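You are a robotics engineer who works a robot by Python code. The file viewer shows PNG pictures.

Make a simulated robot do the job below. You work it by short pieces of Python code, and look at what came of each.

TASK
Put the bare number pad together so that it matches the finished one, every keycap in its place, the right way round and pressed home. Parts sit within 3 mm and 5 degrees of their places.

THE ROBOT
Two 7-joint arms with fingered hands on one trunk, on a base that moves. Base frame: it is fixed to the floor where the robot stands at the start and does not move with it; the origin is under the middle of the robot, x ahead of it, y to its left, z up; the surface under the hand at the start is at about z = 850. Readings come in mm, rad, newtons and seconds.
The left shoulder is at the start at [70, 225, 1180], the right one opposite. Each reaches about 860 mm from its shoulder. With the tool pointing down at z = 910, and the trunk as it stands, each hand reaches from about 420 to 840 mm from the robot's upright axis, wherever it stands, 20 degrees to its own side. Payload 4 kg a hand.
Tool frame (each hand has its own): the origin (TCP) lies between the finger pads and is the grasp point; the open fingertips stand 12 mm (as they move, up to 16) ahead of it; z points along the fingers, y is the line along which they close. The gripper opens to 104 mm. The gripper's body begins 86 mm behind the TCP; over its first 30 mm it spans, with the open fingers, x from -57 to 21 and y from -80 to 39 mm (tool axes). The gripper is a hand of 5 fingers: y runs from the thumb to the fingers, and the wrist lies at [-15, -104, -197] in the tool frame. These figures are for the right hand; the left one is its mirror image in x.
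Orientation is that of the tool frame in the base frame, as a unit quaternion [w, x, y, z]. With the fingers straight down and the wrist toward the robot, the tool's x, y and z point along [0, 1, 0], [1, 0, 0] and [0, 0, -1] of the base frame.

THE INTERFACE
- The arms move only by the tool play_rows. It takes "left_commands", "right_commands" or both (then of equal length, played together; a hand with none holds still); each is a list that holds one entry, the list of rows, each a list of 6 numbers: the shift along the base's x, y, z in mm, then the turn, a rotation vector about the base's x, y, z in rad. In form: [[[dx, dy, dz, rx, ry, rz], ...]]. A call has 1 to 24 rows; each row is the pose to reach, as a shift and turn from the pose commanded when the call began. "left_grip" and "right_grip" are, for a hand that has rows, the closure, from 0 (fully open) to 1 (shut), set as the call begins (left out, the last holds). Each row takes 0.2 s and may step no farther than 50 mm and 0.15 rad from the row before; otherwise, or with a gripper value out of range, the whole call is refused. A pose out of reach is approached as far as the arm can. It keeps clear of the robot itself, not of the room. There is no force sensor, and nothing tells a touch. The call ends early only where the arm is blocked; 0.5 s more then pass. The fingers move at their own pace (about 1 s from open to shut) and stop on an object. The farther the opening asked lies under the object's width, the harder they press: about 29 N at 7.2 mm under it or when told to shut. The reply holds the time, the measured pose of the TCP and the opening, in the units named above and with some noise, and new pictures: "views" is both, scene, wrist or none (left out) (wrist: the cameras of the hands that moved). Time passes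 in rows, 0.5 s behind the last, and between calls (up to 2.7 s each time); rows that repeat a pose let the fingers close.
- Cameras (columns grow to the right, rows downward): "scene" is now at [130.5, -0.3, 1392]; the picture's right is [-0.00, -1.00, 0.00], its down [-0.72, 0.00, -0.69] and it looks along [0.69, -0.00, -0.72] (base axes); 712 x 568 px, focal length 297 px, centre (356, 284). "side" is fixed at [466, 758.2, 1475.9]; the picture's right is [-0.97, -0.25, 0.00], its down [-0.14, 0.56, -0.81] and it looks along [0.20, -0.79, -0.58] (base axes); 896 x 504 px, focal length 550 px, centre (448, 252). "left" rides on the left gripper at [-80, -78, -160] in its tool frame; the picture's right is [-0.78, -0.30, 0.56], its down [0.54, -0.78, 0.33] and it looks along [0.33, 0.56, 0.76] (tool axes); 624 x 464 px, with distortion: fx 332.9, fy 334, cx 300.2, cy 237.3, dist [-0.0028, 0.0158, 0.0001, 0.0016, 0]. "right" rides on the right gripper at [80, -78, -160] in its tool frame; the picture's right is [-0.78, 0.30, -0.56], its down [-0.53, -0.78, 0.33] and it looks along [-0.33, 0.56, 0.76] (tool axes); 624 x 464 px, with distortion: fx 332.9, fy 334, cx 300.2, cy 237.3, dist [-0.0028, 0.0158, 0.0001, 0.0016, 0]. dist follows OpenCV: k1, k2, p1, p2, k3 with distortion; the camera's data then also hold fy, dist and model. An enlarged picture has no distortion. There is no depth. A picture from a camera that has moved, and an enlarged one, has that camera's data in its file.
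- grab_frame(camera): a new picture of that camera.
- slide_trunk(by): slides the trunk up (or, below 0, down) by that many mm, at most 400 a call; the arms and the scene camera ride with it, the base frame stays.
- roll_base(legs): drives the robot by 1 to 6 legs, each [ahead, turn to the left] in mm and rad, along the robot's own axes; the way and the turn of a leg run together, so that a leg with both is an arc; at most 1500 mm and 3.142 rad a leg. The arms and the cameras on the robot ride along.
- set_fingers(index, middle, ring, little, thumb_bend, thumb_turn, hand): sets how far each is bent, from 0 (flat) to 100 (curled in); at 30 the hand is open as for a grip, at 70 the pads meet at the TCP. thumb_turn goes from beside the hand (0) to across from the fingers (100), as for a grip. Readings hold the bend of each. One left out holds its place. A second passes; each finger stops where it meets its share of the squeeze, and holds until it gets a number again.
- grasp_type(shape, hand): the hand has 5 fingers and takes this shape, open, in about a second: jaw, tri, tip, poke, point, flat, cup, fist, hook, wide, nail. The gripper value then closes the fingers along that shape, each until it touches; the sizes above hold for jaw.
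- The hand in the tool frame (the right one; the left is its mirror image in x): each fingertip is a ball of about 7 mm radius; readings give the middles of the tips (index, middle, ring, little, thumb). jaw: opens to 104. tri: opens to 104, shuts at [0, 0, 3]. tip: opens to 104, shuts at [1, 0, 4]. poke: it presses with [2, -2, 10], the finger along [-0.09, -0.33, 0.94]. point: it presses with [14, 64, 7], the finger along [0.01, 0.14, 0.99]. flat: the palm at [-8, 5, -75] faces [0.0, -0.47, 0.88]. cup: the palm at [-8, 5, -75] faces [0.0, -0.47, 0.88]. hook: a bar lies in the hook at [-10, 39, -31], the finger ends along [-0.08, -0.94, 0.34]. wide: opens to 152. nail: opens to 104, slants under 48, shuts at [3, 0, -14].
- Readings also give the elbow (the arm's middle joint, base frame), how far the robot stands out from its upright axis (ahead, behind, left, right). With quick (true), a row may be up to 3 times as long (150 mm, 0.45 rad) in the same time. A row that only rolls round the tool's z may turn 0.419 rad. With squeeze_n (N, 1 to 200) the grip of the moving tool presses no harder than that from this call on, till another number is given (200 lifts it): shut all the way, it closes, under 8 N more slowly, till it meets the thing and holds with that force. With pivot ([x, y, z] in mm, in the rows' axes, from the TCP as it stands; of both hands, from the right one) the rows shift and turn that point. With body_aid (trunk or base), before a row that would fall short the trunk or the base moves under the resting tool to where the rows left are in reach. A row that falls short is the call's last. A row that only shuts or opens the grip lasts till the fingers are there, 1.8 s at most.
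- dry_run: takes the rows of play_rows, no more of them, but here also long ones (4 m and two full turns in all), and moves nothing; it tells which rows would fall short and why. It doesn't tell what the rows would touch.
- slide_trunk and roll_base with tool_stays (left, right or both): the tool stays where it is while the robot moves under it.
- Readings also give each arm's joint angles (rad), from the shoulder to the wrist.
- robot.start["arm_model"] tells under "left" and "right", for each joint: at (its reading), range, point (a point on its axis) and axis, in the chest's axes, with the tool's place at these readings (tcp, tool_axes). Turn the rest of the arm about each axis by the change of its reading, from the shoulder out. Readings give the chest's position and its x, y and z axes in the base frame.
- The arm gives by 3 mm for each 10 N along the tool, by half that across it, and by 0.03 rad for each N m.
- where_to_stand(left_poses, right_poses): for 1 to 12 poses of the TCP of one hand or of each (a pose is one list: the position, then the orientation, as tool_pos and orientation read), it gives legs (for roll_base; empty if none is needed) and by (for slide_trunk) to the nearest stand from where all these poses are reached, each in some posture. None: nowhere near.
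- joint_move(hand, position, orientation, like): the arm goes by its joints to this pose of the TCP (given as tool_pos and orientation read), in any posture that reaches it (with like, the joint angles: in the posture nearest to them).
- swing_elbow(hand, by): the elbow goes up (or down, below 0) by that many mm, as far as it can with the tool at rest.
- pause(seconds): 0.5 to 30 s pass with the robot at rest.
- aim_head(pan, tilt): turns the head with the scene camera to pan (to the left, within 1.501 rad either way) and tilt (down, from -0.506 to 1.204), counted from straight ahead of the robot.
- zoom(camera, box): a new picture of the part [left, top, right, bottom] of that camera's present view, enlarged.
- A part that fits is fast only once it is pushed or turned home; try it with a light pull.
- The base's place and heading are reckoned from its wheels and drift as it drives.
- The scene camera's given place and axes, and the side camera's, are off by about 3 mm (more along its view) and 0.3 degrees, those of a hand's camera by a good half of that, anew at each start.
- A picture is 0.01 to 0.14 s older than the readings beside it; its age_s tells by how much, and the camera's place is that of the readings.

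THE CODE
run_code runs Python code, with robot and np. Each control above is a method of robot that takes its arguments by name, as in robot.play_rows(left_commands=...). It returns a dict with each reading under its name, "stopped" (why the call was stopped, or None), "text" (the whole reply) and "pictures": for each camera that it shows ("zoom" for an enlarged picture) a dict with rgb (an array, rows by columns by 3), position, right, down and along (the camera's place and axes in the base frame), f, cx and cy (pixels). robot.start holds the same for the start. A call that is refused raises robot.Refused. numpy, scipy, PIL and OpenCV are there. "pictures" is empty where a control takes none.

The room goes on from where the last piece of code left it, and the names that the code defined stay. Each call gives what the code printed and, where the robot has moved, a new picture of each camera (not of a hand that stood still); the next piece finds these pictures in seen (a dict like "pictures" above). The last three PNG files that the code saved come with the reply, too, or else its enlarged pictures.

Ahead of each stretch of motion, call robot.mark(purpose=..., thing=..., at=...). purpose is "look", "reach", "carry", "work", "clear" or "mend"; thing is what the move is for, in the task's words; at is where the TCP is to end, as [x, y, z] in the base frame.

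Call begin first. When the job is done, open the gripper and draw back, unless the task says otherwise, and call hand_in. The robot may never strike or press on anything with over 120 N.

Request:
begin()

```text
The code runs in /workdir/runs/start0.
t: 0.0
left_tool_pos: [467.0, 206.4, 1172.5]
left_orientation: [0.0, 0.707, 0.707, -0.002]
left_grip_width: 103.8
left_shape: jaw
left_bend: [30.0, 30.0, 30.0, 30.0, 30.0, 97.0]
left_fingertips: [[-6.4, 58.0, 3.0], [11.5, 57.8, 3.5], [27.3, 59.7, 0.3], [43.0, 56.7, -18.5], [0.1, -58.5, 2.1]]
left_joint angles: [1.477, 0.805, -0.744, 2.114, 1.248, -2.011, 1.026]
left_elbow: [310.1, 451.4, 1172.6]
right_tool_pos: [504.7, -278.4, 1179.2]
right_orientation: [0.0, 0.707, 0.707, 0.0]
right_grip_width: 103.7
right_shape: jaw
right_bend: [30.0, 30.0, 30.0, 30.0, 30.0, 97.0]
right_fingertips: [[6.1, 58.5, 3.3], [-11.4, 58.5, 4.2], [-28.0, 59.4, -0.2], [-43.0, 56.6, -18.1], [0.9, -59.2, 1.9]]
right_joint angles: [1.435, 0.948, -0.707, 1.958, -1.911, 1.887, -2.377]
right_elbow: [273.3, -484.6, 1167.0]
trunk travel left (down, up): [-675.0, 265.0]
robot x, y, heading: [-3.3, -0.1, 0.002]
stands out: [581.0, 270.0, 531.0, 566.0]
chest position: [1.1, 0.6, 1179.5]
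chest axes: [[1.0, 0.0, -0.0002], [0.0, 1.0, 0.0], [0.0002, 0.0, 1.0]]
head pan, tilt: [-0.003, 0.81]
at 0 s; pictures: scene, right, left, side
```

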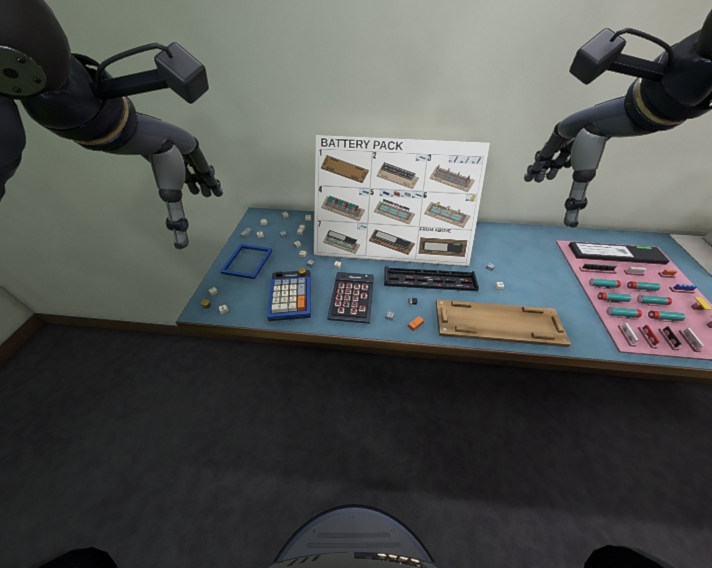

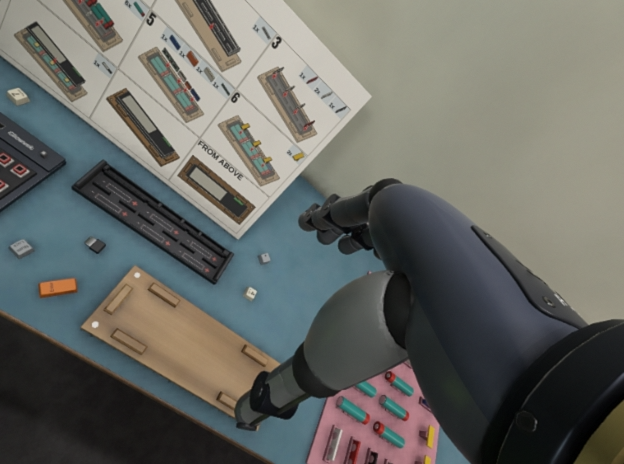

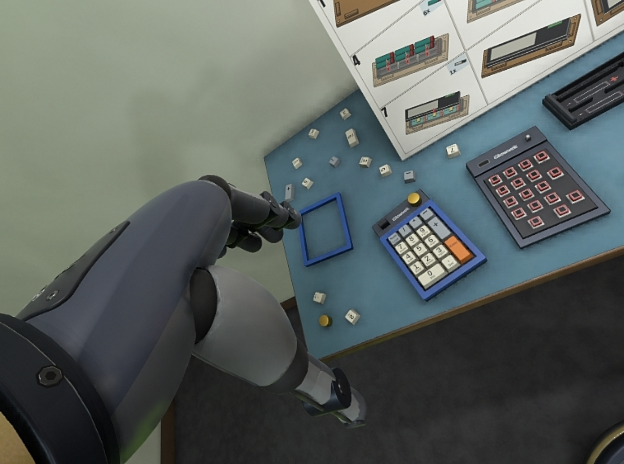

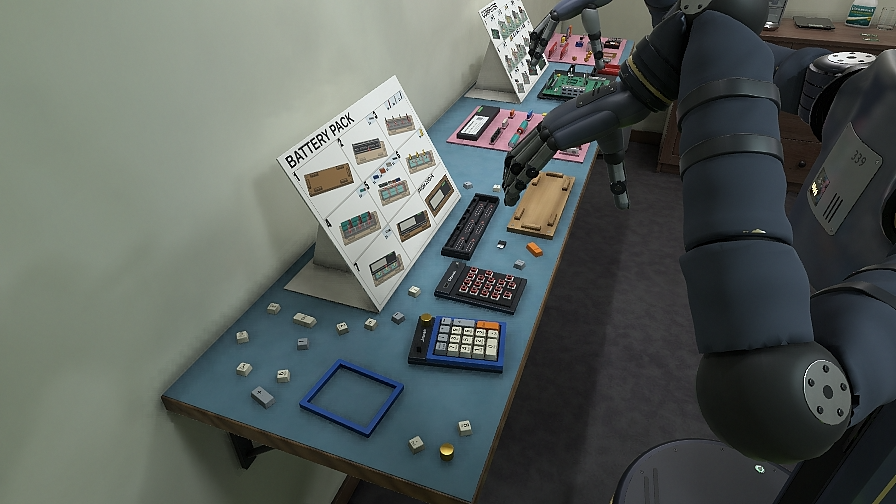

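```python
import numpy as np, cv2
from PIL import Image
print(robot.start.keys())
def save(p,name):
    Image.fromarray(np.asarray(p['rgb']).astype(np.uint8)).save(name)
def Z(cam,box,name=None):
    r=robot.zoom(camera=cam,box=box)
    p=r['pictures']['zoom']
    if name: save(p,name)
    return p
z1=Z('scene',[255,255,385,335],'z1.png')
print({k:(v if k!='rgb' else v.shape) for k,v in z1.items()})
z2=Z('scene',[190,200,330,325],'z2.png')
z3=Z('left',[360,110,624,320],'z3.png')
print(robot.start['arm_model'])
```

```text
dict_keys(['stopped', 'text', 't', 'left_tool_pos', 'left_orientation', 'left_grip_width', 'left_shape', 'left_bend', 'left_fingertips', 'left_joint angles', 'left_elbow', 'right_tool_pos', 'right_orientation', 'right_grip_width', 'right_shape', 'right_bend', 'right_fingertips', 'right_joint angles', 'right_elbow', 'trunk travel left (down, up)', 'robot x, y, heading', 'stands out', 'chest position', 'chest axes', 'head pan, tilt', 'pictures', 'arm_model'])
{'position': array([ 1.305e+02, -3.000e-01,  1.392e+03]), 'right': array([-0.0031, -1.    ,  0.    ]), 'down': array([-0.724 ,  0.0023, -0.6898]), 'along': array([ 0.6898, -0.0021, -0.724 ]), 'f': 1627.8, 'cx': 553.2, 'cy': 223.8, 'age_s': 0.033, 'rgb': (568, 712, 3)}
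{'left': {'at': [1.4769, 0.80425, -0.74316, 2.11307, 1.24704, -2.0101, 1.02678], 'range': [[-1.15192, 2.96706], [-0.40143, 2.56563], [-2.56563, 2.56563], [0.03491, 2.51327], [-2.86234, 2.86234], [-2.00713, 2.00713], [-3.00197, 3.00197]], 'point': [[69.8, 155.0, 0.1], [69.8, 225.0, 0.1], [138.2, 296.3, -6.4], [308.8, 453.4, -7.6], [338.0, 384.1, 60.1], [363.0, 221.0, 191.3], [396.0, 220.9, 147.3]], 'axis': [[0.0, -1.0, 0.0], [0.0936, 0.0, 0.9956], [-0.6906, -0.7203, 0.065], [0.4647, -0.5107, -0.7233], [-0.1183, 0.7737, -0.6224], [-0.6841, -0.5178, -0.5137], [-0.6011, 0.0013, 0.7992]], 'slides': [False, False, False, False, False, False, False], 'tcp': [467.2, 205.7, -6.0], 'tool_axes': [[0.0006, 1.0, -0.0012], [1.0, -0.0006, -0.0009], [-0.0009, -0.0012, -1.0]]}, 'right': {'at': [1.43431, 0.94824, -0.70686, 1.95791, -1.91131, 1.88618, -2.37801], 'range': [[-1.15192, 2.96706], [-0.40143, 2.56563], [-2.56563, 2.56563], [0.03491, 2.51327], [-2.86234, 2.86234], [-2.00713, 2.00713], [-3.00197, 3.00197]], 'point': [[69.8, -155.0, 0.1], [69.8, -225.0, 0.1], [127.0, -305.4, -7.8], [273.0, -485.5, -12.4], [324.3, -432.4, 56.8], [400.5, -293.9, 196.2], [433.6, -293.9, 152.2]], 'axis': [[0.0, -1.0, 0.0], [-0.136, 0.0, -0.9907], [0.5778, -0.8123, -0.0793], [-0.5236, -0.4434, 0.7274], [0.3617, 0.6574, 0.6611], [-0.5522, 0.7224, -0.4163], [0.602, 0.0, -0.7985]], 'slides': [False, False, False, False, False, False, False], 'tcp': [505.0, -278.9, -1.1], 'tool_axes': [[0.0001, 1.0, 0.0], [1.0, -0.0001, 0.0002], [0.0002, 0.0, -1.0]]}}
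at 0 s; pictures: z1.png, z2.png, z3.png
```

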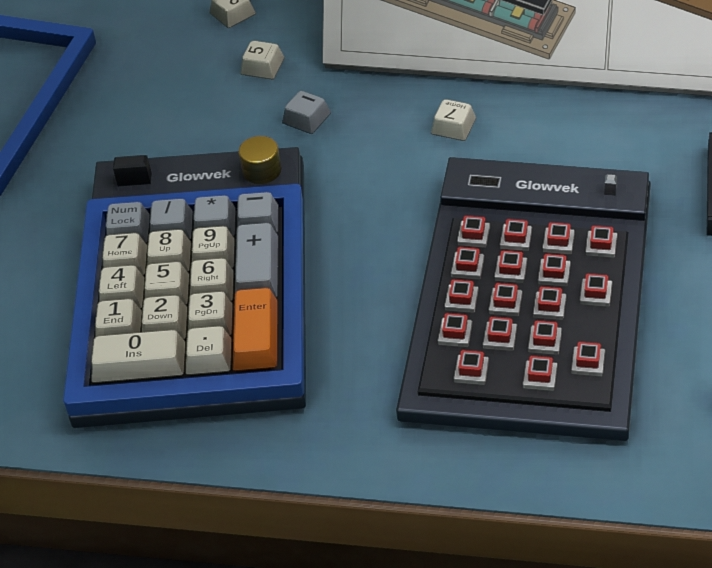

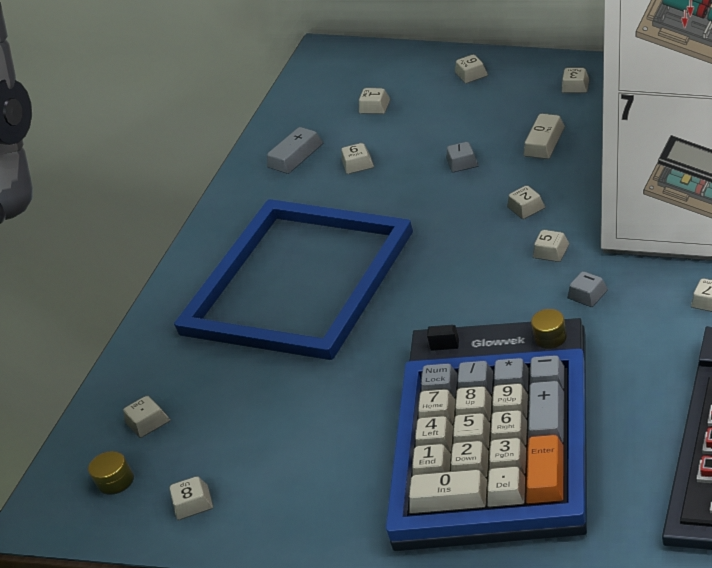

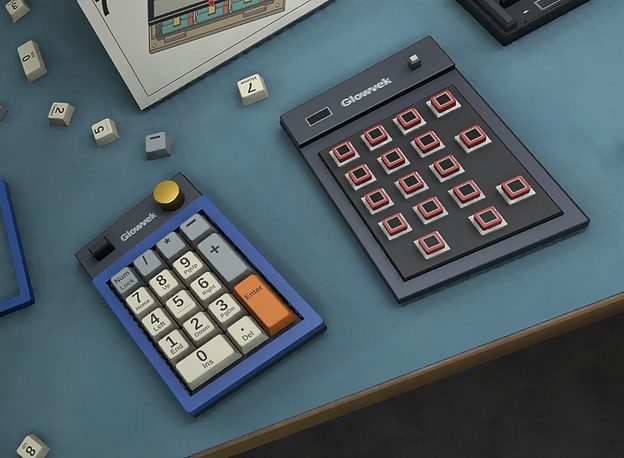

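```python
z4=Z('scene',[375,250,520,340],'z1.png')
z5=Z('side',[400,230,560,390],'z2.png')
z6=Z('right',[0,200,140,320],'z3.png')
```

```text
at 0 s; pictures: z1.png, z2.png, z3.png
```

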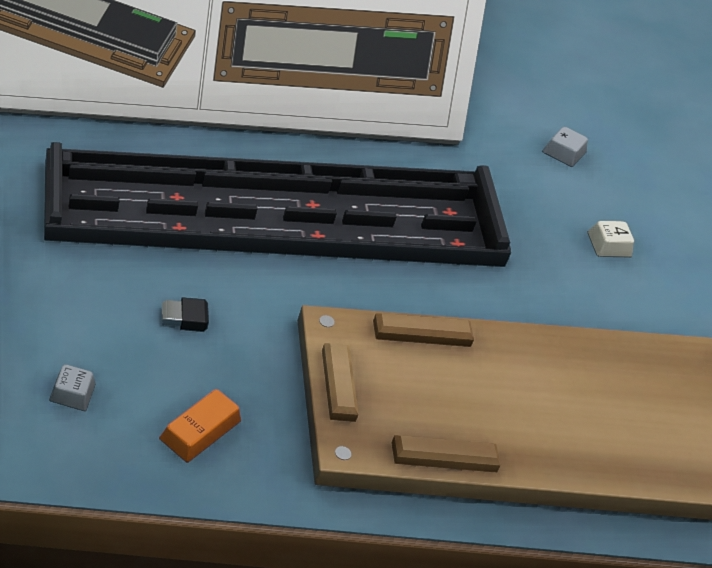

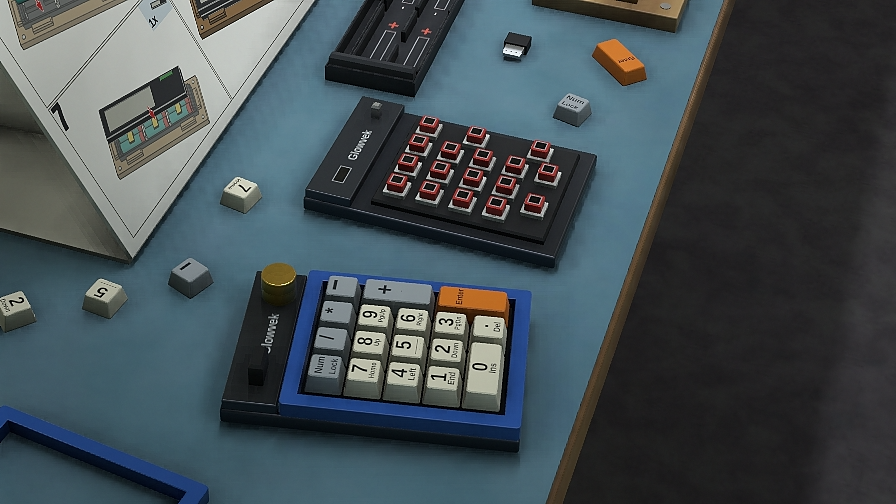

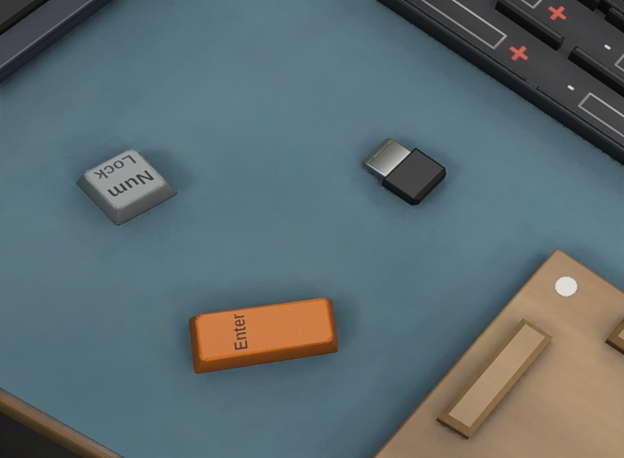

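```python
a=Z('side',[400,300,520,385],'z1.png')
b=Z('side',[425,250,535,325],'z2.png')
c=Z('scene',[320,265,390,330],'z3.png')
for p in (a,b,c): print({k:(v if k!='rgb' else v.shape) for k,v in p.items()})
```

```text
{'position': array([ 466. ,  758.2, 1475.9]), 'right': array([-0.9693, -0.2457,  0.    ]), 'down': array([-0.1425,  0.5623, -0.8145]), 'along': array([ 0.2001, -0.7896, -0.5801]), 'f': 3262.3, 'cx': 376.8, 'cy': -284.6, 'age_s': 0.032, 'rgb': (504, 896, 3)}
{'position': array([ 466. ,  758.2, 1475.9]), 'right': array([-0.9693, -0.2457,  0.    ]), 'down': array([-0.1425,  0.5623, -0.8145]), 'along': array([ 0.2001, -0.7896, -0.5801]), 'f': 3697.3, 'cx': 233.0, 'cy': 13.4, 'age_s': 0.032, 'rgb': (504, 896, 3)}
{'position': array([ 1.305e+02, -3.000e-01,  1.392e+03]), 'right': array([-0.0031, -1.    ,  0.    ]), 'down': array([-0.724 ,  0.0023, -0.6898]), 'along': array([ 0.6898, -0.0021, -0.724 ]), 'f': 2597.1, 'cx': 364.7, 'cy': 166.0, 'age_s': 0.033, 'rgb': (568, 712, 3)}
at 0 s; pictures: z1.png, z2.png, z3.png
```

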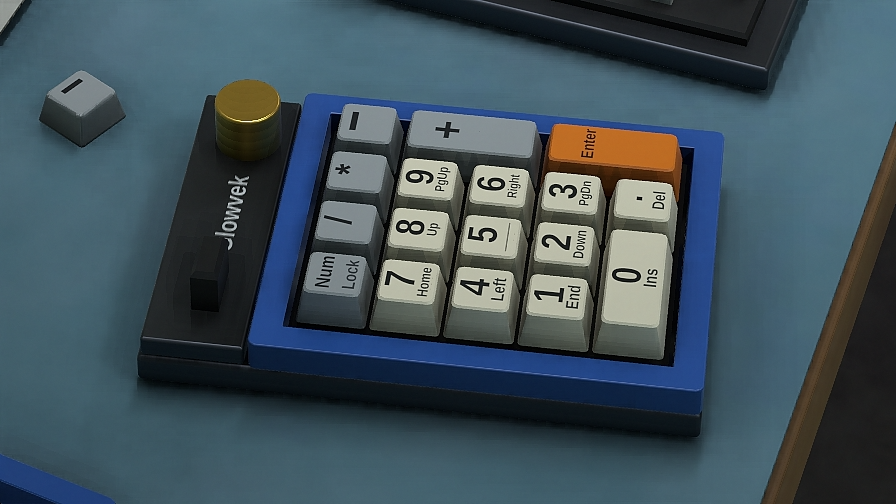

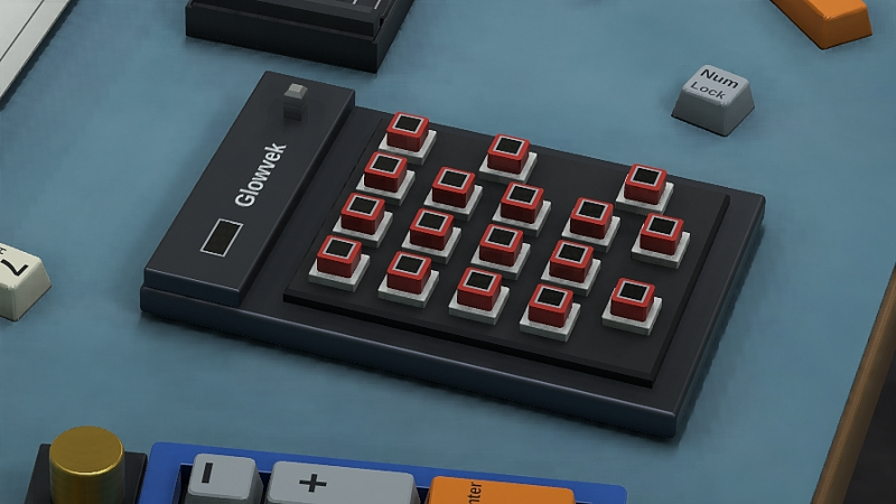

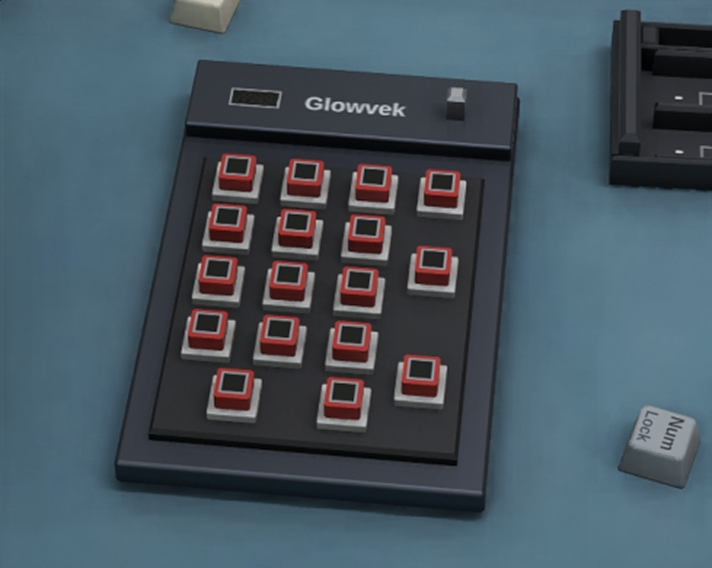

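```python
import os,pickle
from scipy.spatial.transform import Rotation as Rot
from scipy.optimize import least_squares
def cam_R(p):
    R=np.array([p['right'],p['down'],p['along']],float)
    u,s,vt=np.linalg.svd(R); return u@vt
def proj(p,X):
    X=np.asarray(X,float); d=(X-np.asarray(p['position'],float))@cam_R(p).T
    return np.stack([p['cx']+p['f']*d[...,0]/d[...,2], p['cy']+p.get('fy',p['f'])*d[...,1]/d[...,2]],-1)
def ray(p,uv):
    uv=np.asarray(uv,float)
    d=np.stack([(uv[...,0]-p['cx'])/p['f'],(uv[...,1]-p['cy'])/p.get('fy',p['f']),np.ones(uv.shape[:-1])],-1)@cam_R(p)
    return d/np.linalg.norm(d,axis=-1,keepdims=True)
def onz(p,uv,z):
    d=ray(p,uv); o=np.asarray(p['position'],float)
    t=(z-o[2])/d[...,2]
    return o+d*t[...,None]
def tri(obs):
    A=np.zeros((3,3));b=np.zeros(3)
    for p,uv in obs:
        d=ray(p,uv);M=np.eye(3)-np.outer(d,d);A+=M;b+=M@np.asarray(p['position'],float)
    X=np.linalg.solve(A,b)
    res=[np.linalg.norm(np.cross(ray(p,uv),X-np.asarray(p['position'],float))) for p,uv in obs]
    return X,res
def tiles(cam,box,W,H,k=6):
    w,h=W/k,H/k; out=[]
    nx=int(np.ceil((box[2]-box[0])/(w*0.9))); ny=int(np.ceil((box[3]-box[1])/(h*0.9)))
    for y in np.linspace(box[1],max(box[1],box[3]-h),ny):
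        for x in np.linspace(box[0],max(box[0],box[2]-w),nx):
            out.append(robot.zoom(camera=cam,box=[int(x),int(y),int(x+w),int(y+h)])['pictures']['zoom'])
    return out
def ortho(ps,x0,x1,y0,y1,z,s=4,fix=None):
    # image: up=+x, left=+y
    xs=x1-(np.arange(int((x1-x0)*s))+0.5)/s; ys=y1-(np.arange(int((y1-y0)*s))+0.5)/s
    X=np.stack(np.broadcast_arrays(xs[:,None],ys[None,:],z),-1).astype(float)
    out=np.zeros(X.shape[:2]+(3,),np.uint8); best=np.zeros(X.shape[:2])
    if isinstance(ps,dict): ps=[ps]
    for p in ps:
        if fix: p=fix(p)
        uv=proj(p,X).astype(np.float32); H,W=p['rgb'].shape[:2]
        m=np.minimum(np.minimum(uv[...,0],W-1-uv[...,0]),np.minimum(uv[...,1],H-1-uv[...,1]))
        im=cv2.remap(np.ascontiguousarray(p['rgb']).astype(np.uint8),uv[...,0],uv[...,1],cv2.INTER_CUBIC)
        k=m>best; out[k]=im[k]; best[k]=m[k]
    return out
def grid(im,x1,y1,s,step=20):
    im=im.copy();H,W=im.shape[:2]
    for x in range(int(np.floor(x1/step)*step),int(x1-H/s),-step):
        r=int((x1-x)*s); cv2.line(im,(0,r),(8,r),(255,255,0),1); cv2.putText(im,str(x),(10,r+4),0,0.35,(255,255,0),1)
    for y in range(int(np.floor(y1/step)*step),int(y1-W/s),-step):
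        c=int((y1-y)*s); cv2.line(im,(c,0),(c,8),(255,255,0),1); cv2.putText(im,str(y),(c-10,20),0,0.35,(255,255,0),1)
    return im
def sv(im,n): Image.fromarray(im).save(n)
T0={}
T0['scene']=tiles('scene',[185,200,520,340],712,568)
T0['side']=tiles('side',[220,170,560,475],896,504)
T0['left']=tiles('left',[260,90,624,345],624,464)
T0['right']=tiles('right',[0,70,300,320],624,464)
print({k:len(v) for k,v in T0.items()})
print(tri([(b,(295,90)),(c,(457,92))]),tri([(b,(339,249)),(c,(207,324))]),tri([(b,(633,293)),(c,(233,384))]))
print(tri([(b,(678,437)),(c,(117,480))]))
print({k:(v if k!='rgb' else v.shape) for k,v in T0['left'][0].items()})
```

```text
{'scene': 8, 'side': 15, 'left': 16, 'right': 16}
(array([648.33143476, -27.45944777, 877.1559483 ]), [np.float64(1.0394702676917298), np.float64(1.0394702676916183)]) (array([607.48783953,  34.72392981, 856.78507603]), [np.float64(20.80526801210806), np.float64(20.805268012108115)]) (array([545.85549257,  32.28794034, 874.55398049]), [np.float64(0.866236458706555), np.float64(0.8662364587065599)])
(array([528.88010236,  62.23764476, 856.10079192]), [np.float64(1.3632200970502317), np.float64(1.3632200970504378)])
{'position': array([ 390.6,  126.9, 1333.3]), 'right': array([-0.2992, -0.7767, -0.5544]), 'down': array([-0.7768,  0.5356, -0.3312]), 'along': array([ 0.5541,  0.3316, -0.7635]), 'f': 1987.3, 'cx': 242.0, 'cy': 876.6, 'age_s': 0.015, 'rgb': (458, 624, 3)}
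at 0 s; pictures: 063_zoom.png, 064_zoom.png, 065_zoom.png
```

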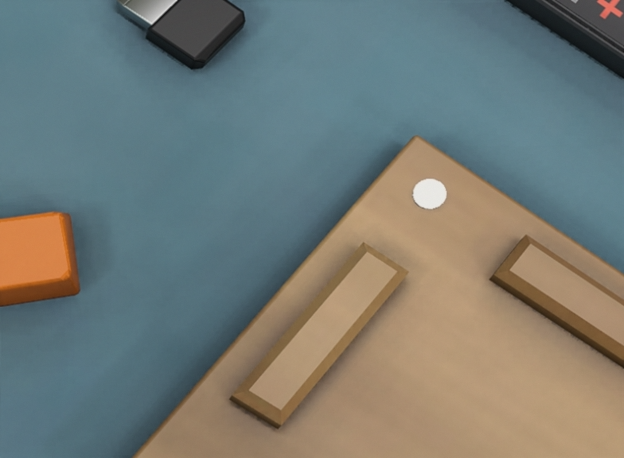

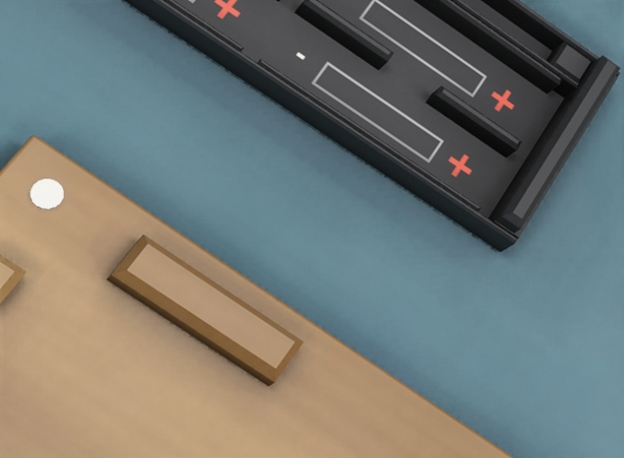

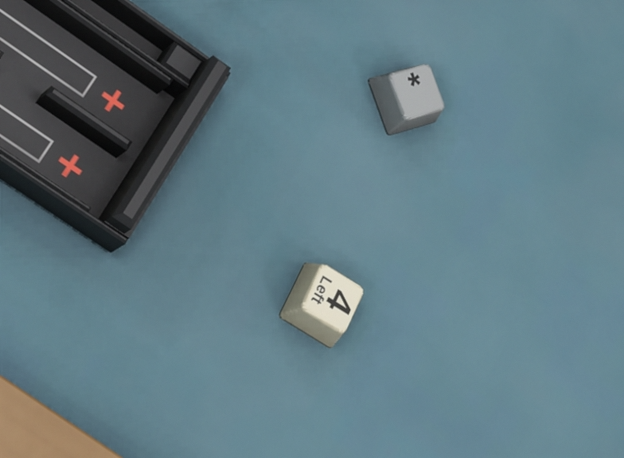

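```python
for k,n in (('scene','z1.png'),('side','z2.png'),('left','z3.png')):
    sv(grid(ortho(T0[k],480,880,-360,400,863,s=2),880,400,2),n)
```

```text
at 0 s; pictures: z1.png, z2.png, z3.png
```

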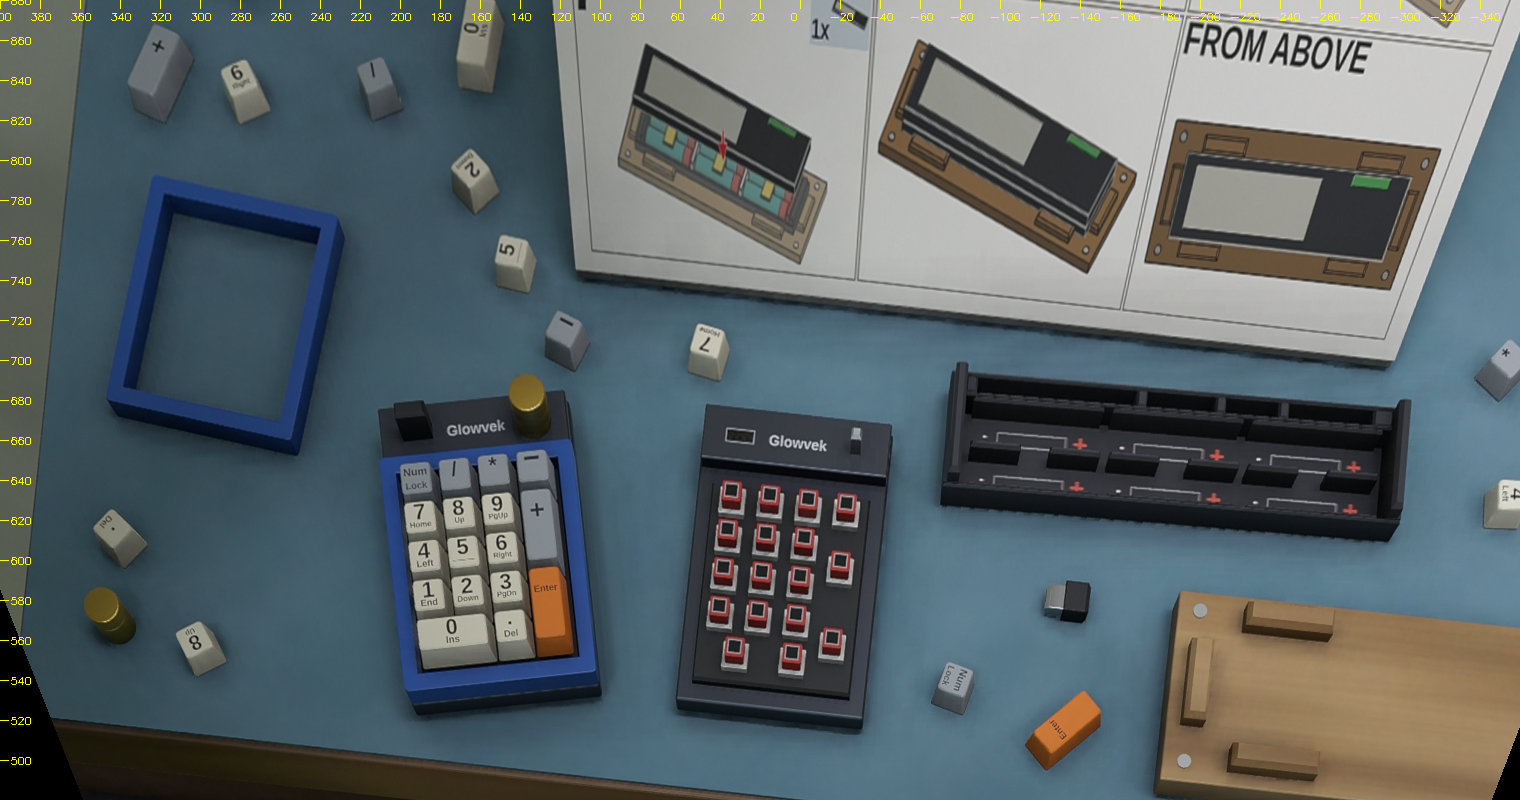

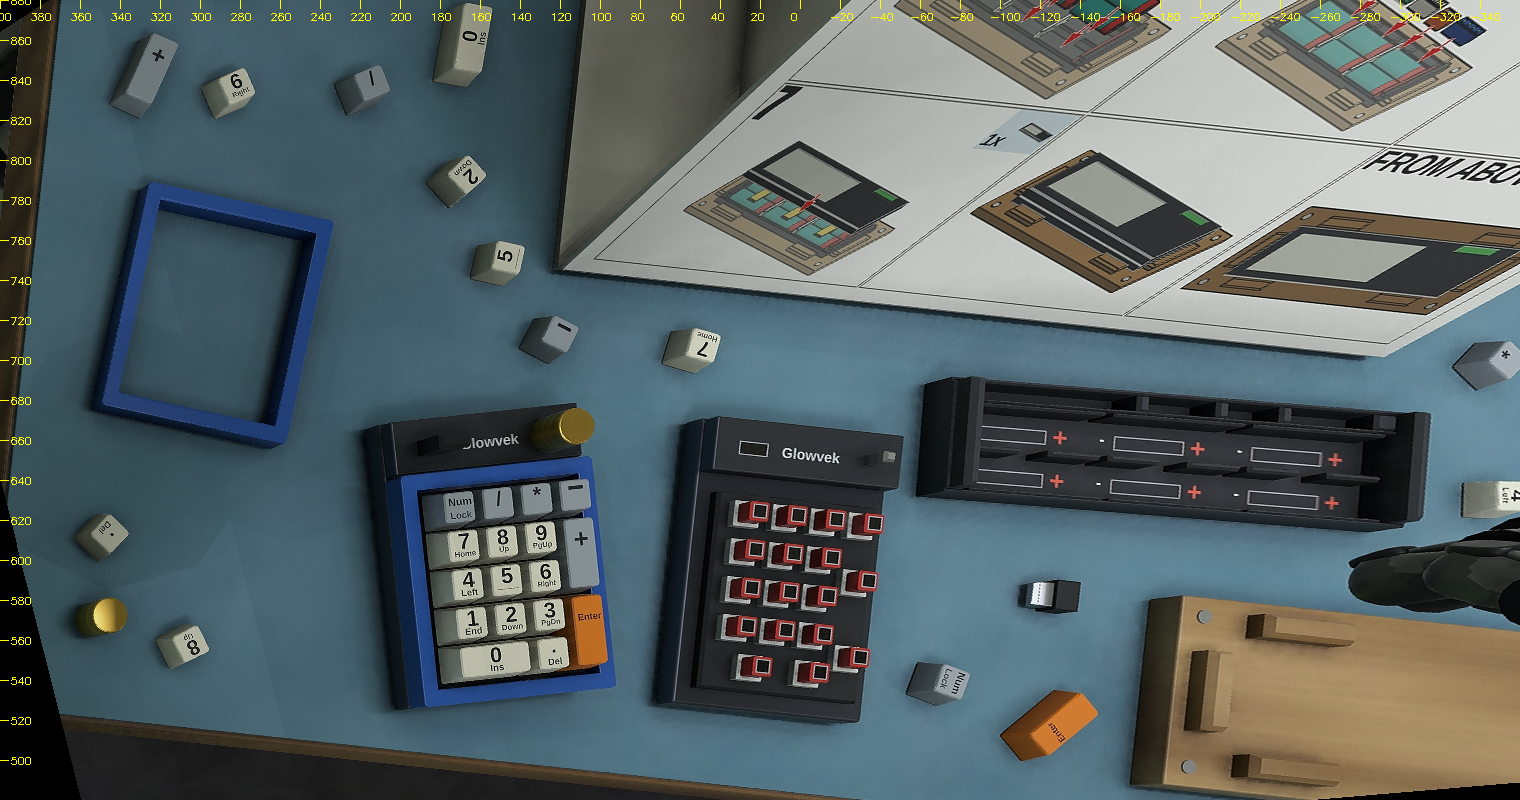

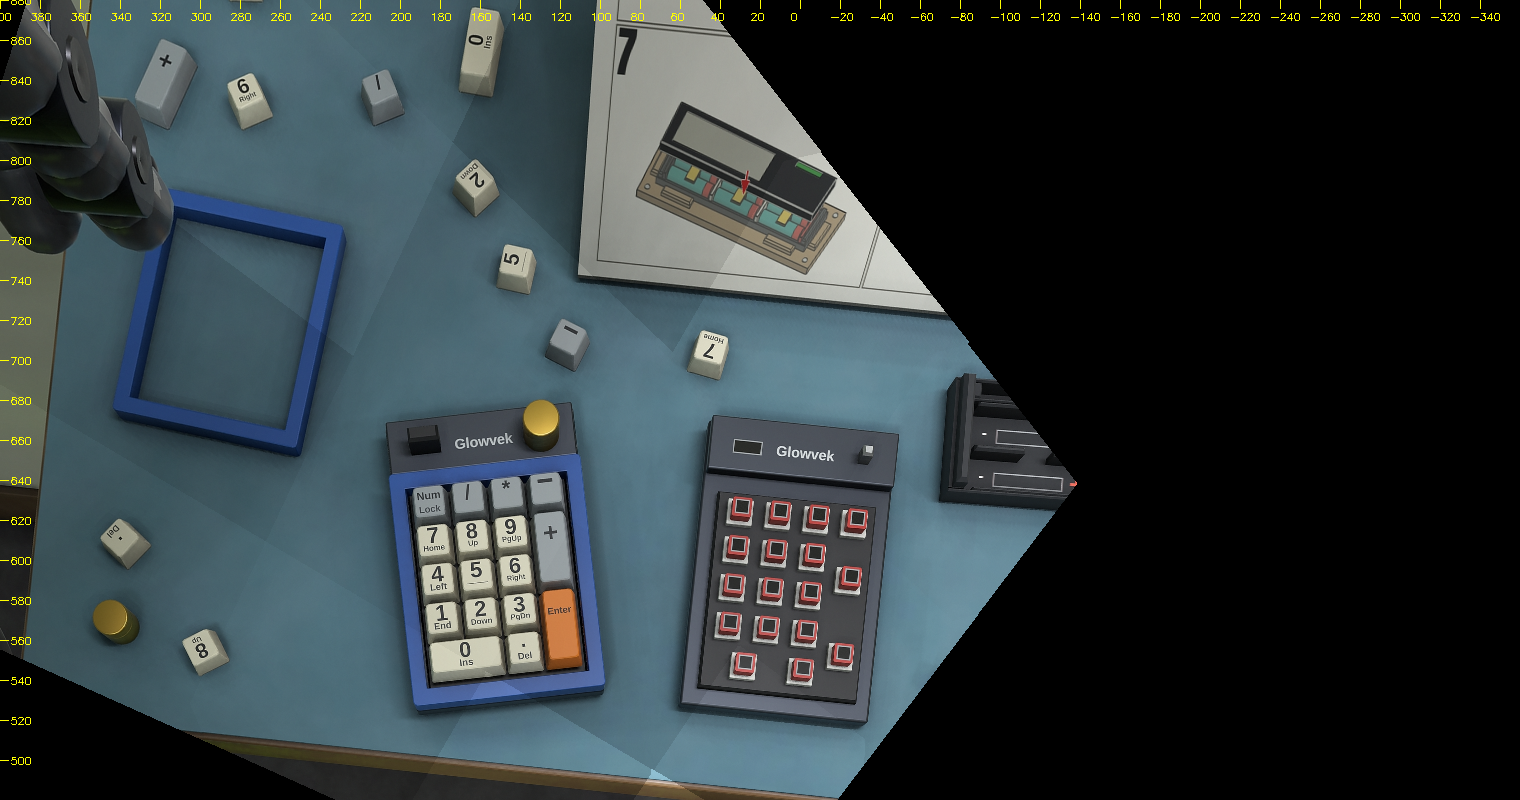

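```python
ims=[grid(ortho(T0[k],760,1020,80,380,866,s=2),1020,380,2) for k in ('scene','side','left')]
sv(np.hstack(ims),'z1.png')
sv(grid(ortho(T0['right'],480,780,-400,80,866,s=3),780,80,3),'z2.png')
print(robot.start['pictures']['scene'].keys(), robot.start['pictures']['left'].keys())
```

```text
dict_keys(['position', 'right', 'down', 'along', 'f', 'cx', 'cy', 'age_s', 'rgb']) dict_keys(['position', 'right', 'down', 'along', 'f', 'cx', 'cy', 'fy', 'dist', 'model', 'age_s', 'rgb'])
at 0 s; pictures: z1.png, z2.png
```

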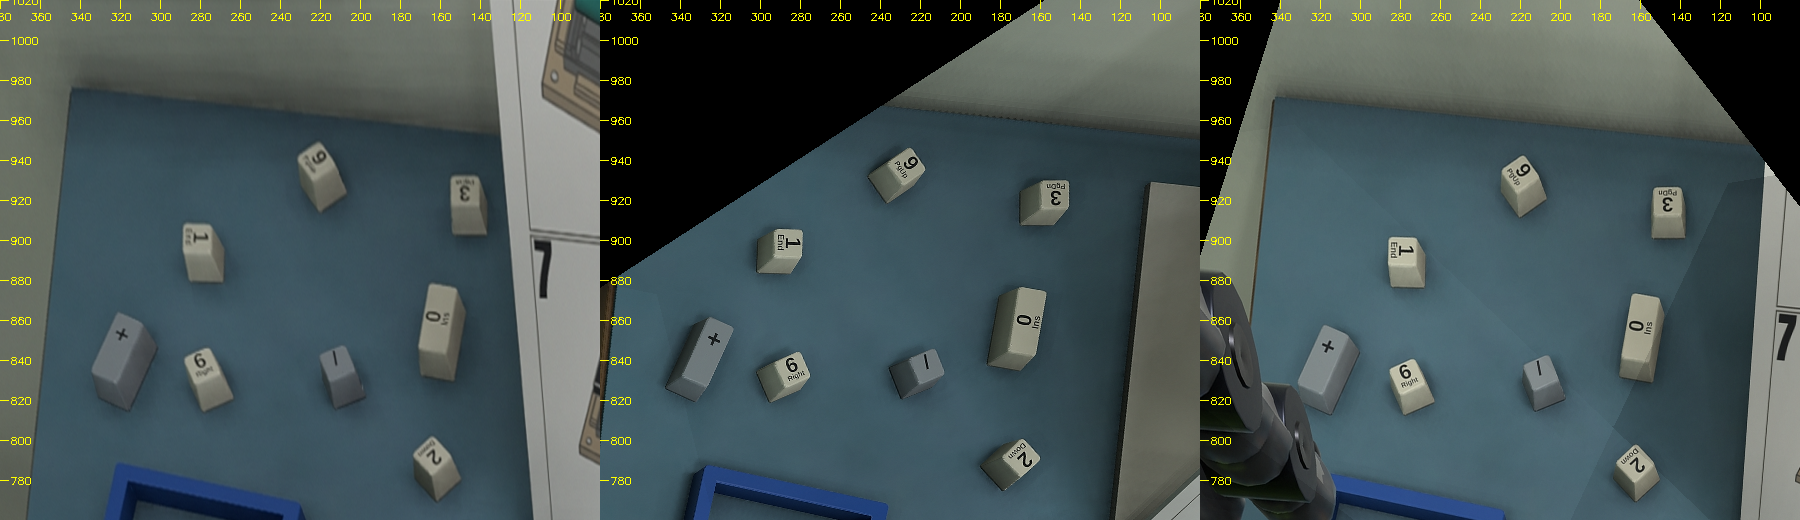

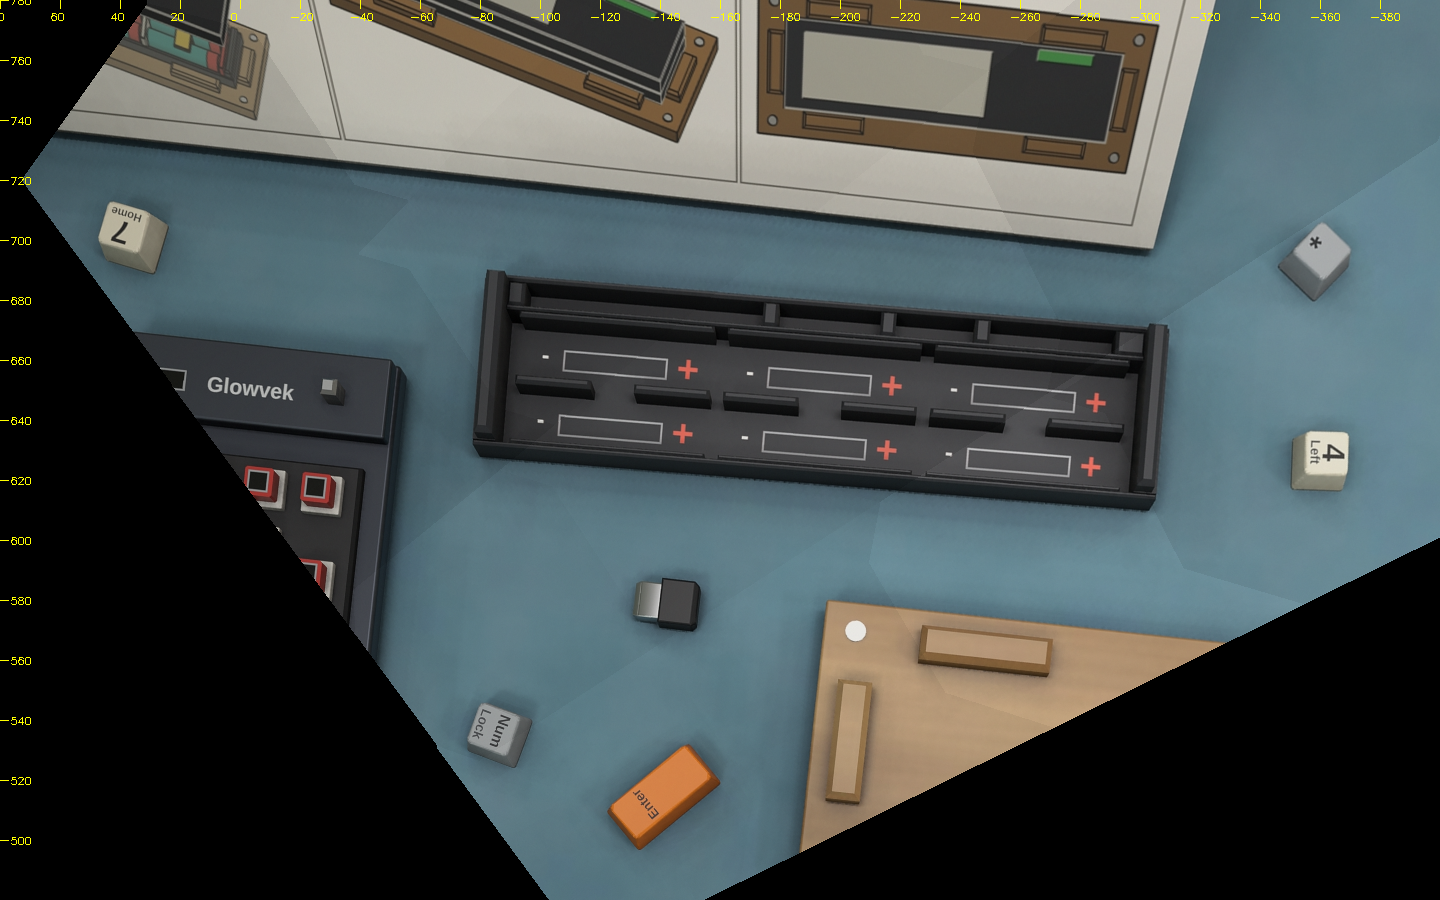

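```python
for k,v in T0.items():
    P=np.array([p['position'] for p in v]); A=np.array([p['along'] for p in v])
    print(k,P.mean(0),P.std(0),A.std(0), robot.start['pictures'][k]['position'],robot.start['pictures'][k]['along'],A.mean(0))
caps0={'7':(706,45),'-':(714,116),'5':(749,143),'2':(790,163),'/':(835,211),'6':(833,277),'+':(843,317),'0':(856,159),'1':(894,279),'9':(932,220),'3':(920,146),'.':(612,341),'8':(558,300),'N':(536,-84),'E':(516,-138),'*':(697,-358),'4':(627,-359)}
rows=[]
for k in ('scene','side','left','right'):
    rows.append(np.hstack([ortho(T0[k],x-20,x+20,y-20,y+20,867,s=2.5) for n,(x,y) in caps0.items()]))
sv(np.vstack(rows),'z1.png')
```

```text
scene [ 1.305e+02 -3.000e-01  1.392e+03] [0. 0. 0.] [0.00000000e+00 0.00000000e+00 1.11022302e-16] [ 1.305e+02 -3.000e-01  1.392e+03] [ 0.6898 -0.0021 -0.724 ] [ 0.6898 -0.0021 -0.724 ]
side [ 466.   758.2 1475.9] [0.00000000e+00 1.13686838e-13 2.27373675e-13] [2.77555756e-17 0.00000000e+00 0.00000000e+00] [ 466.   758.2 1475.9] [ 0.2001 -0.7896 -0.5801] [ 0.2001 -0.7896 -0.5801]
left [ 390.6  126.9 1333.3] [5.68434189e-14 2.84217094e-14 2.27373675e-13] [0.00000000e+00 5.55111512e-17 1.11022302e-16] [ 390.6  126.9 1333.3] [ 0.5541  0.3316 -0.7635] [ 0.5541  0.3316 -0.7635]
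right [ 426.9 -199.1 1338.5] [1.13686838e-13 5.68434189e-14 0.00000000e+00] [1.11022302e-16 1.11022302e-16 0.00000000e+00] [ 426.9 -199.1 1338.5] [ 0.5559 -0.3352 -0.7607] [ 0.5559 -0.3352 -0.7607]
at 0 s; pictures: z1.png
```

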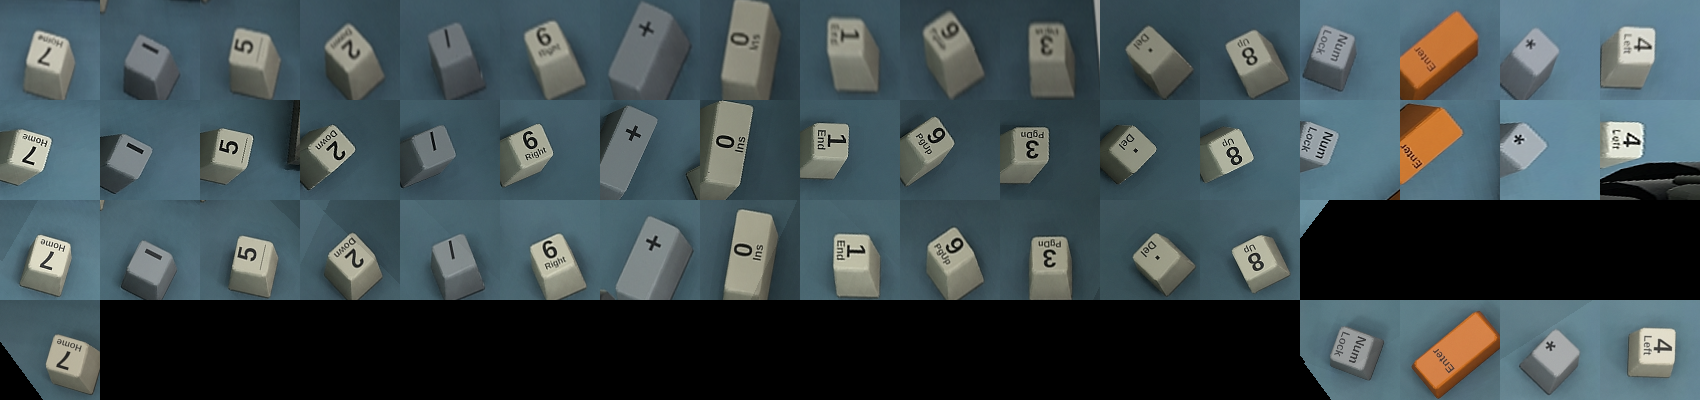

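```python
def gray(im): return cv2.cvtColor(im,cv2.COLOR_RGB2GRAY).astype(np.float32)
def match(psA,psB,X,half=5.5,search=9,s=6,fixA=None,fixB=None):
    x,y,z=X
    A=ortho(psA,x-half,x+half,y-half,y+half,z,s,fixA); B=ortho(psB,x-half-search,x+half+search,y-half-search,y+half+search,z,s,fixB)
    if (A.sum(2)==0).mean()>0.02 or (B.sum(2)==0).mean()>0.5: return None,0
    r=cv2.matchTemplate(cv2.GaussianBlur(gray(B),(0,0),1.2),cv2.GaussianBlur(gray(A),(0,0),1.2),cv2.TM_CCOEFF_NORMED)
    i,j=np.unravel_index(r.argmax(),r.shape)
    if i in(0,r.shape[0]-1) or j in (0,r.shape[1]-1): return None,0
    di=0.5*(r[i-1,j]-r[i+1,j])/(r[i-1,j]-2*r[i,j]+r[i+1,j]); dj=0.5*(r[i,j-1]-r[i,j+1])/(r[i,j-1]-2*r[i,j]+r[i,j+1])
    return np.array([x+search-(i+di)/s,y+search-(j+dj)/s,z]),r[i,j]
# feature centres read off the scene map (z=863 plane)
def scene_pt(px,py,z):
    X=np.array([880-py/2,400-px/2,863.]); o=np.array(T0['scene'][0]['position']); return o+(X-o)*(z-o[2])/(X[2]-o[2])
feats={}
for n,(px,py) in {'7':(708,338),'-':(566,323),'5':(511,249),'2':(470,166),'/':(374,72),'6':(238,77),'+':(158,47),'0':(476,28),'.':(111,524),'8':(195,637),'N':(955,677),'E':(1058,728),'*':(1506,354),'4':(1510,494)}.items(): feats[n]=scene_pt(px,py,861.5)
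for n,(x,y) in {'1':(902,281),'9':(941,222),'3':(926,148)}.items():
    o=np.array(T0['scene'][0]['position']);X=np.array([x,y,866.]);feats[n]=o+(X-o)*(861.5-o[2])/(X[2]-o[2])
for n,(px,py) in {'fN':(415,478),'f7':(420,516),'f9':(498,506),'f5':(462,550),'f1':(428,594),'f3':(506,586),'f0':(452,631),'fD':(510,628),'f+':(537,510),'fE':(546,588)}.items(): feats[n]=scene_pt(px,py,878)
for n,(px,py) in {'G1':(783,441),'G2':(812,445),'slot':(740,436)}.items(): feats[n]=scene_pt(px,py,868)
for n,(px,py) in {'d1':(1200,610),'d2':(1184,761),'p1':(1080,443),'p2':(1217,455),'p3':(1354,467)}.items(): feats[n]=scene_pt(px,py,858)
obs={}
for n,X in feats.items():
    obs[n]={'scene':X}
    for k in ('side','left','right'):
        Y,sc=match(T0['scene'],T0[k],X)
        if Y is not None and sc>0.72: obs[n][k]=Y
    print(n,{k:np.round(v-X,1)[:2].tolist() for k,v in obs[n].items() if k!='scene'})
```

```text
7 {'side': [-3.5, -0.7], 'left': [-4.0, -2.4], 'right': [-4.4, -5.3]}
- {'side': [-3.8, -0.8], 'left': [-4.7, -2.5]}
5 {'side': [-4.2, -1.0], 'left': [-5.3, -2.7]}
2 {'side': [-4.6, -1.1], 'left': [-5.9, -2.7]}
/ {'side': [-5.0, -1.4], 'left': [-6.8, -3.0]}
6 {'side': [-5.4, -1.7], 'left': [-7.3, -3.5]}
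+ {'side': [-5.8, -2.0], 'left': [-7.9, -3.9]}
0 {'side': [-5.1, -1.2], 'left': [-6.5, -2.6]}
. {'side': [-3.8, -1.3], 'left': [-5.5, -3.9]}
8 {'side': [-3.4, -1.0], 'left': [-4.7, -3.6]}
N {'side': [-2.5, -0.8], 'right': [-3.7, -5.2]}
E {'side': [-2.4, -1.0], 'right': [-3.6, -5.3]}
* {'side': [-2.0, -1.6], 'right': [-3.5, -6.2]}
4 {'side': [-1.9, -1.8], 'right': [-3.4, -6.2]}
1 {'side': [-6.2, -2.0], 'left': [-8.3, -3.6]}
9 {'side': [-6.2, -1.6], 'left': [-8.1, -3.0]}
3 {'side': [-5.7, -1.2], 'left': [-7.2, -2.5]}
fN {'side': [-4.3, -2.6], 'left': [-5.0, -3.1]}
f7 {'side': [-4.3, -2.5], 'left': [-4.8, -3.1]}
f9 {'side': [-4.1, -2.5], 'left': [-4.6, -3.0]}
f5 {'side': [-4.1, -2.5], 'left': [-4.6, -3.1]}
f1 {'side': [-4.0, -2.5], 'left': [-4.5, -3.1]}
f3 {'side': [-4.0, -2.4], 'left': [-4.3, -3.1]}
f0 {'side': [-4.0, -2.4], 'left': [-4.4, -3.1]}
fD {'side': [-3.8, -2.4], 'left': [-4.1, -3.2]}
f+ {'side': [-4.1, -2.4], 'left': [-4.5, -3.0]}
fE {'side': [-3.9, -2.4], 'left': [-4.1, -3.1]}
G1 {'side': [-2.8, -0.2], 'left': [-3.1, -2.3], 'right': [-3.9, -5.3]}
G2 {'side': [-2.7, -0.2], 'left': [-2.9, -2.3], 'right': [-3.9, -5.3]}
slot {'side': [-3.0, -0.5], 'left': [-3.5, -3.2]}
d1 {'right': [-7.0, -3.3]}
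d2 {'right': [-8.5, -6.8]}
p1 {'side': [0.2, 4.1], 'right': [-1.7, -7.1]}
p2 {'side': [0.3, 3.8], 'right': [-1.6, -7.2]}
p3 {'side': [0.6, 3.5], 'right': [-1.5, -7.3]}
at 0 s; pictures: none, as the robot has not moved
```

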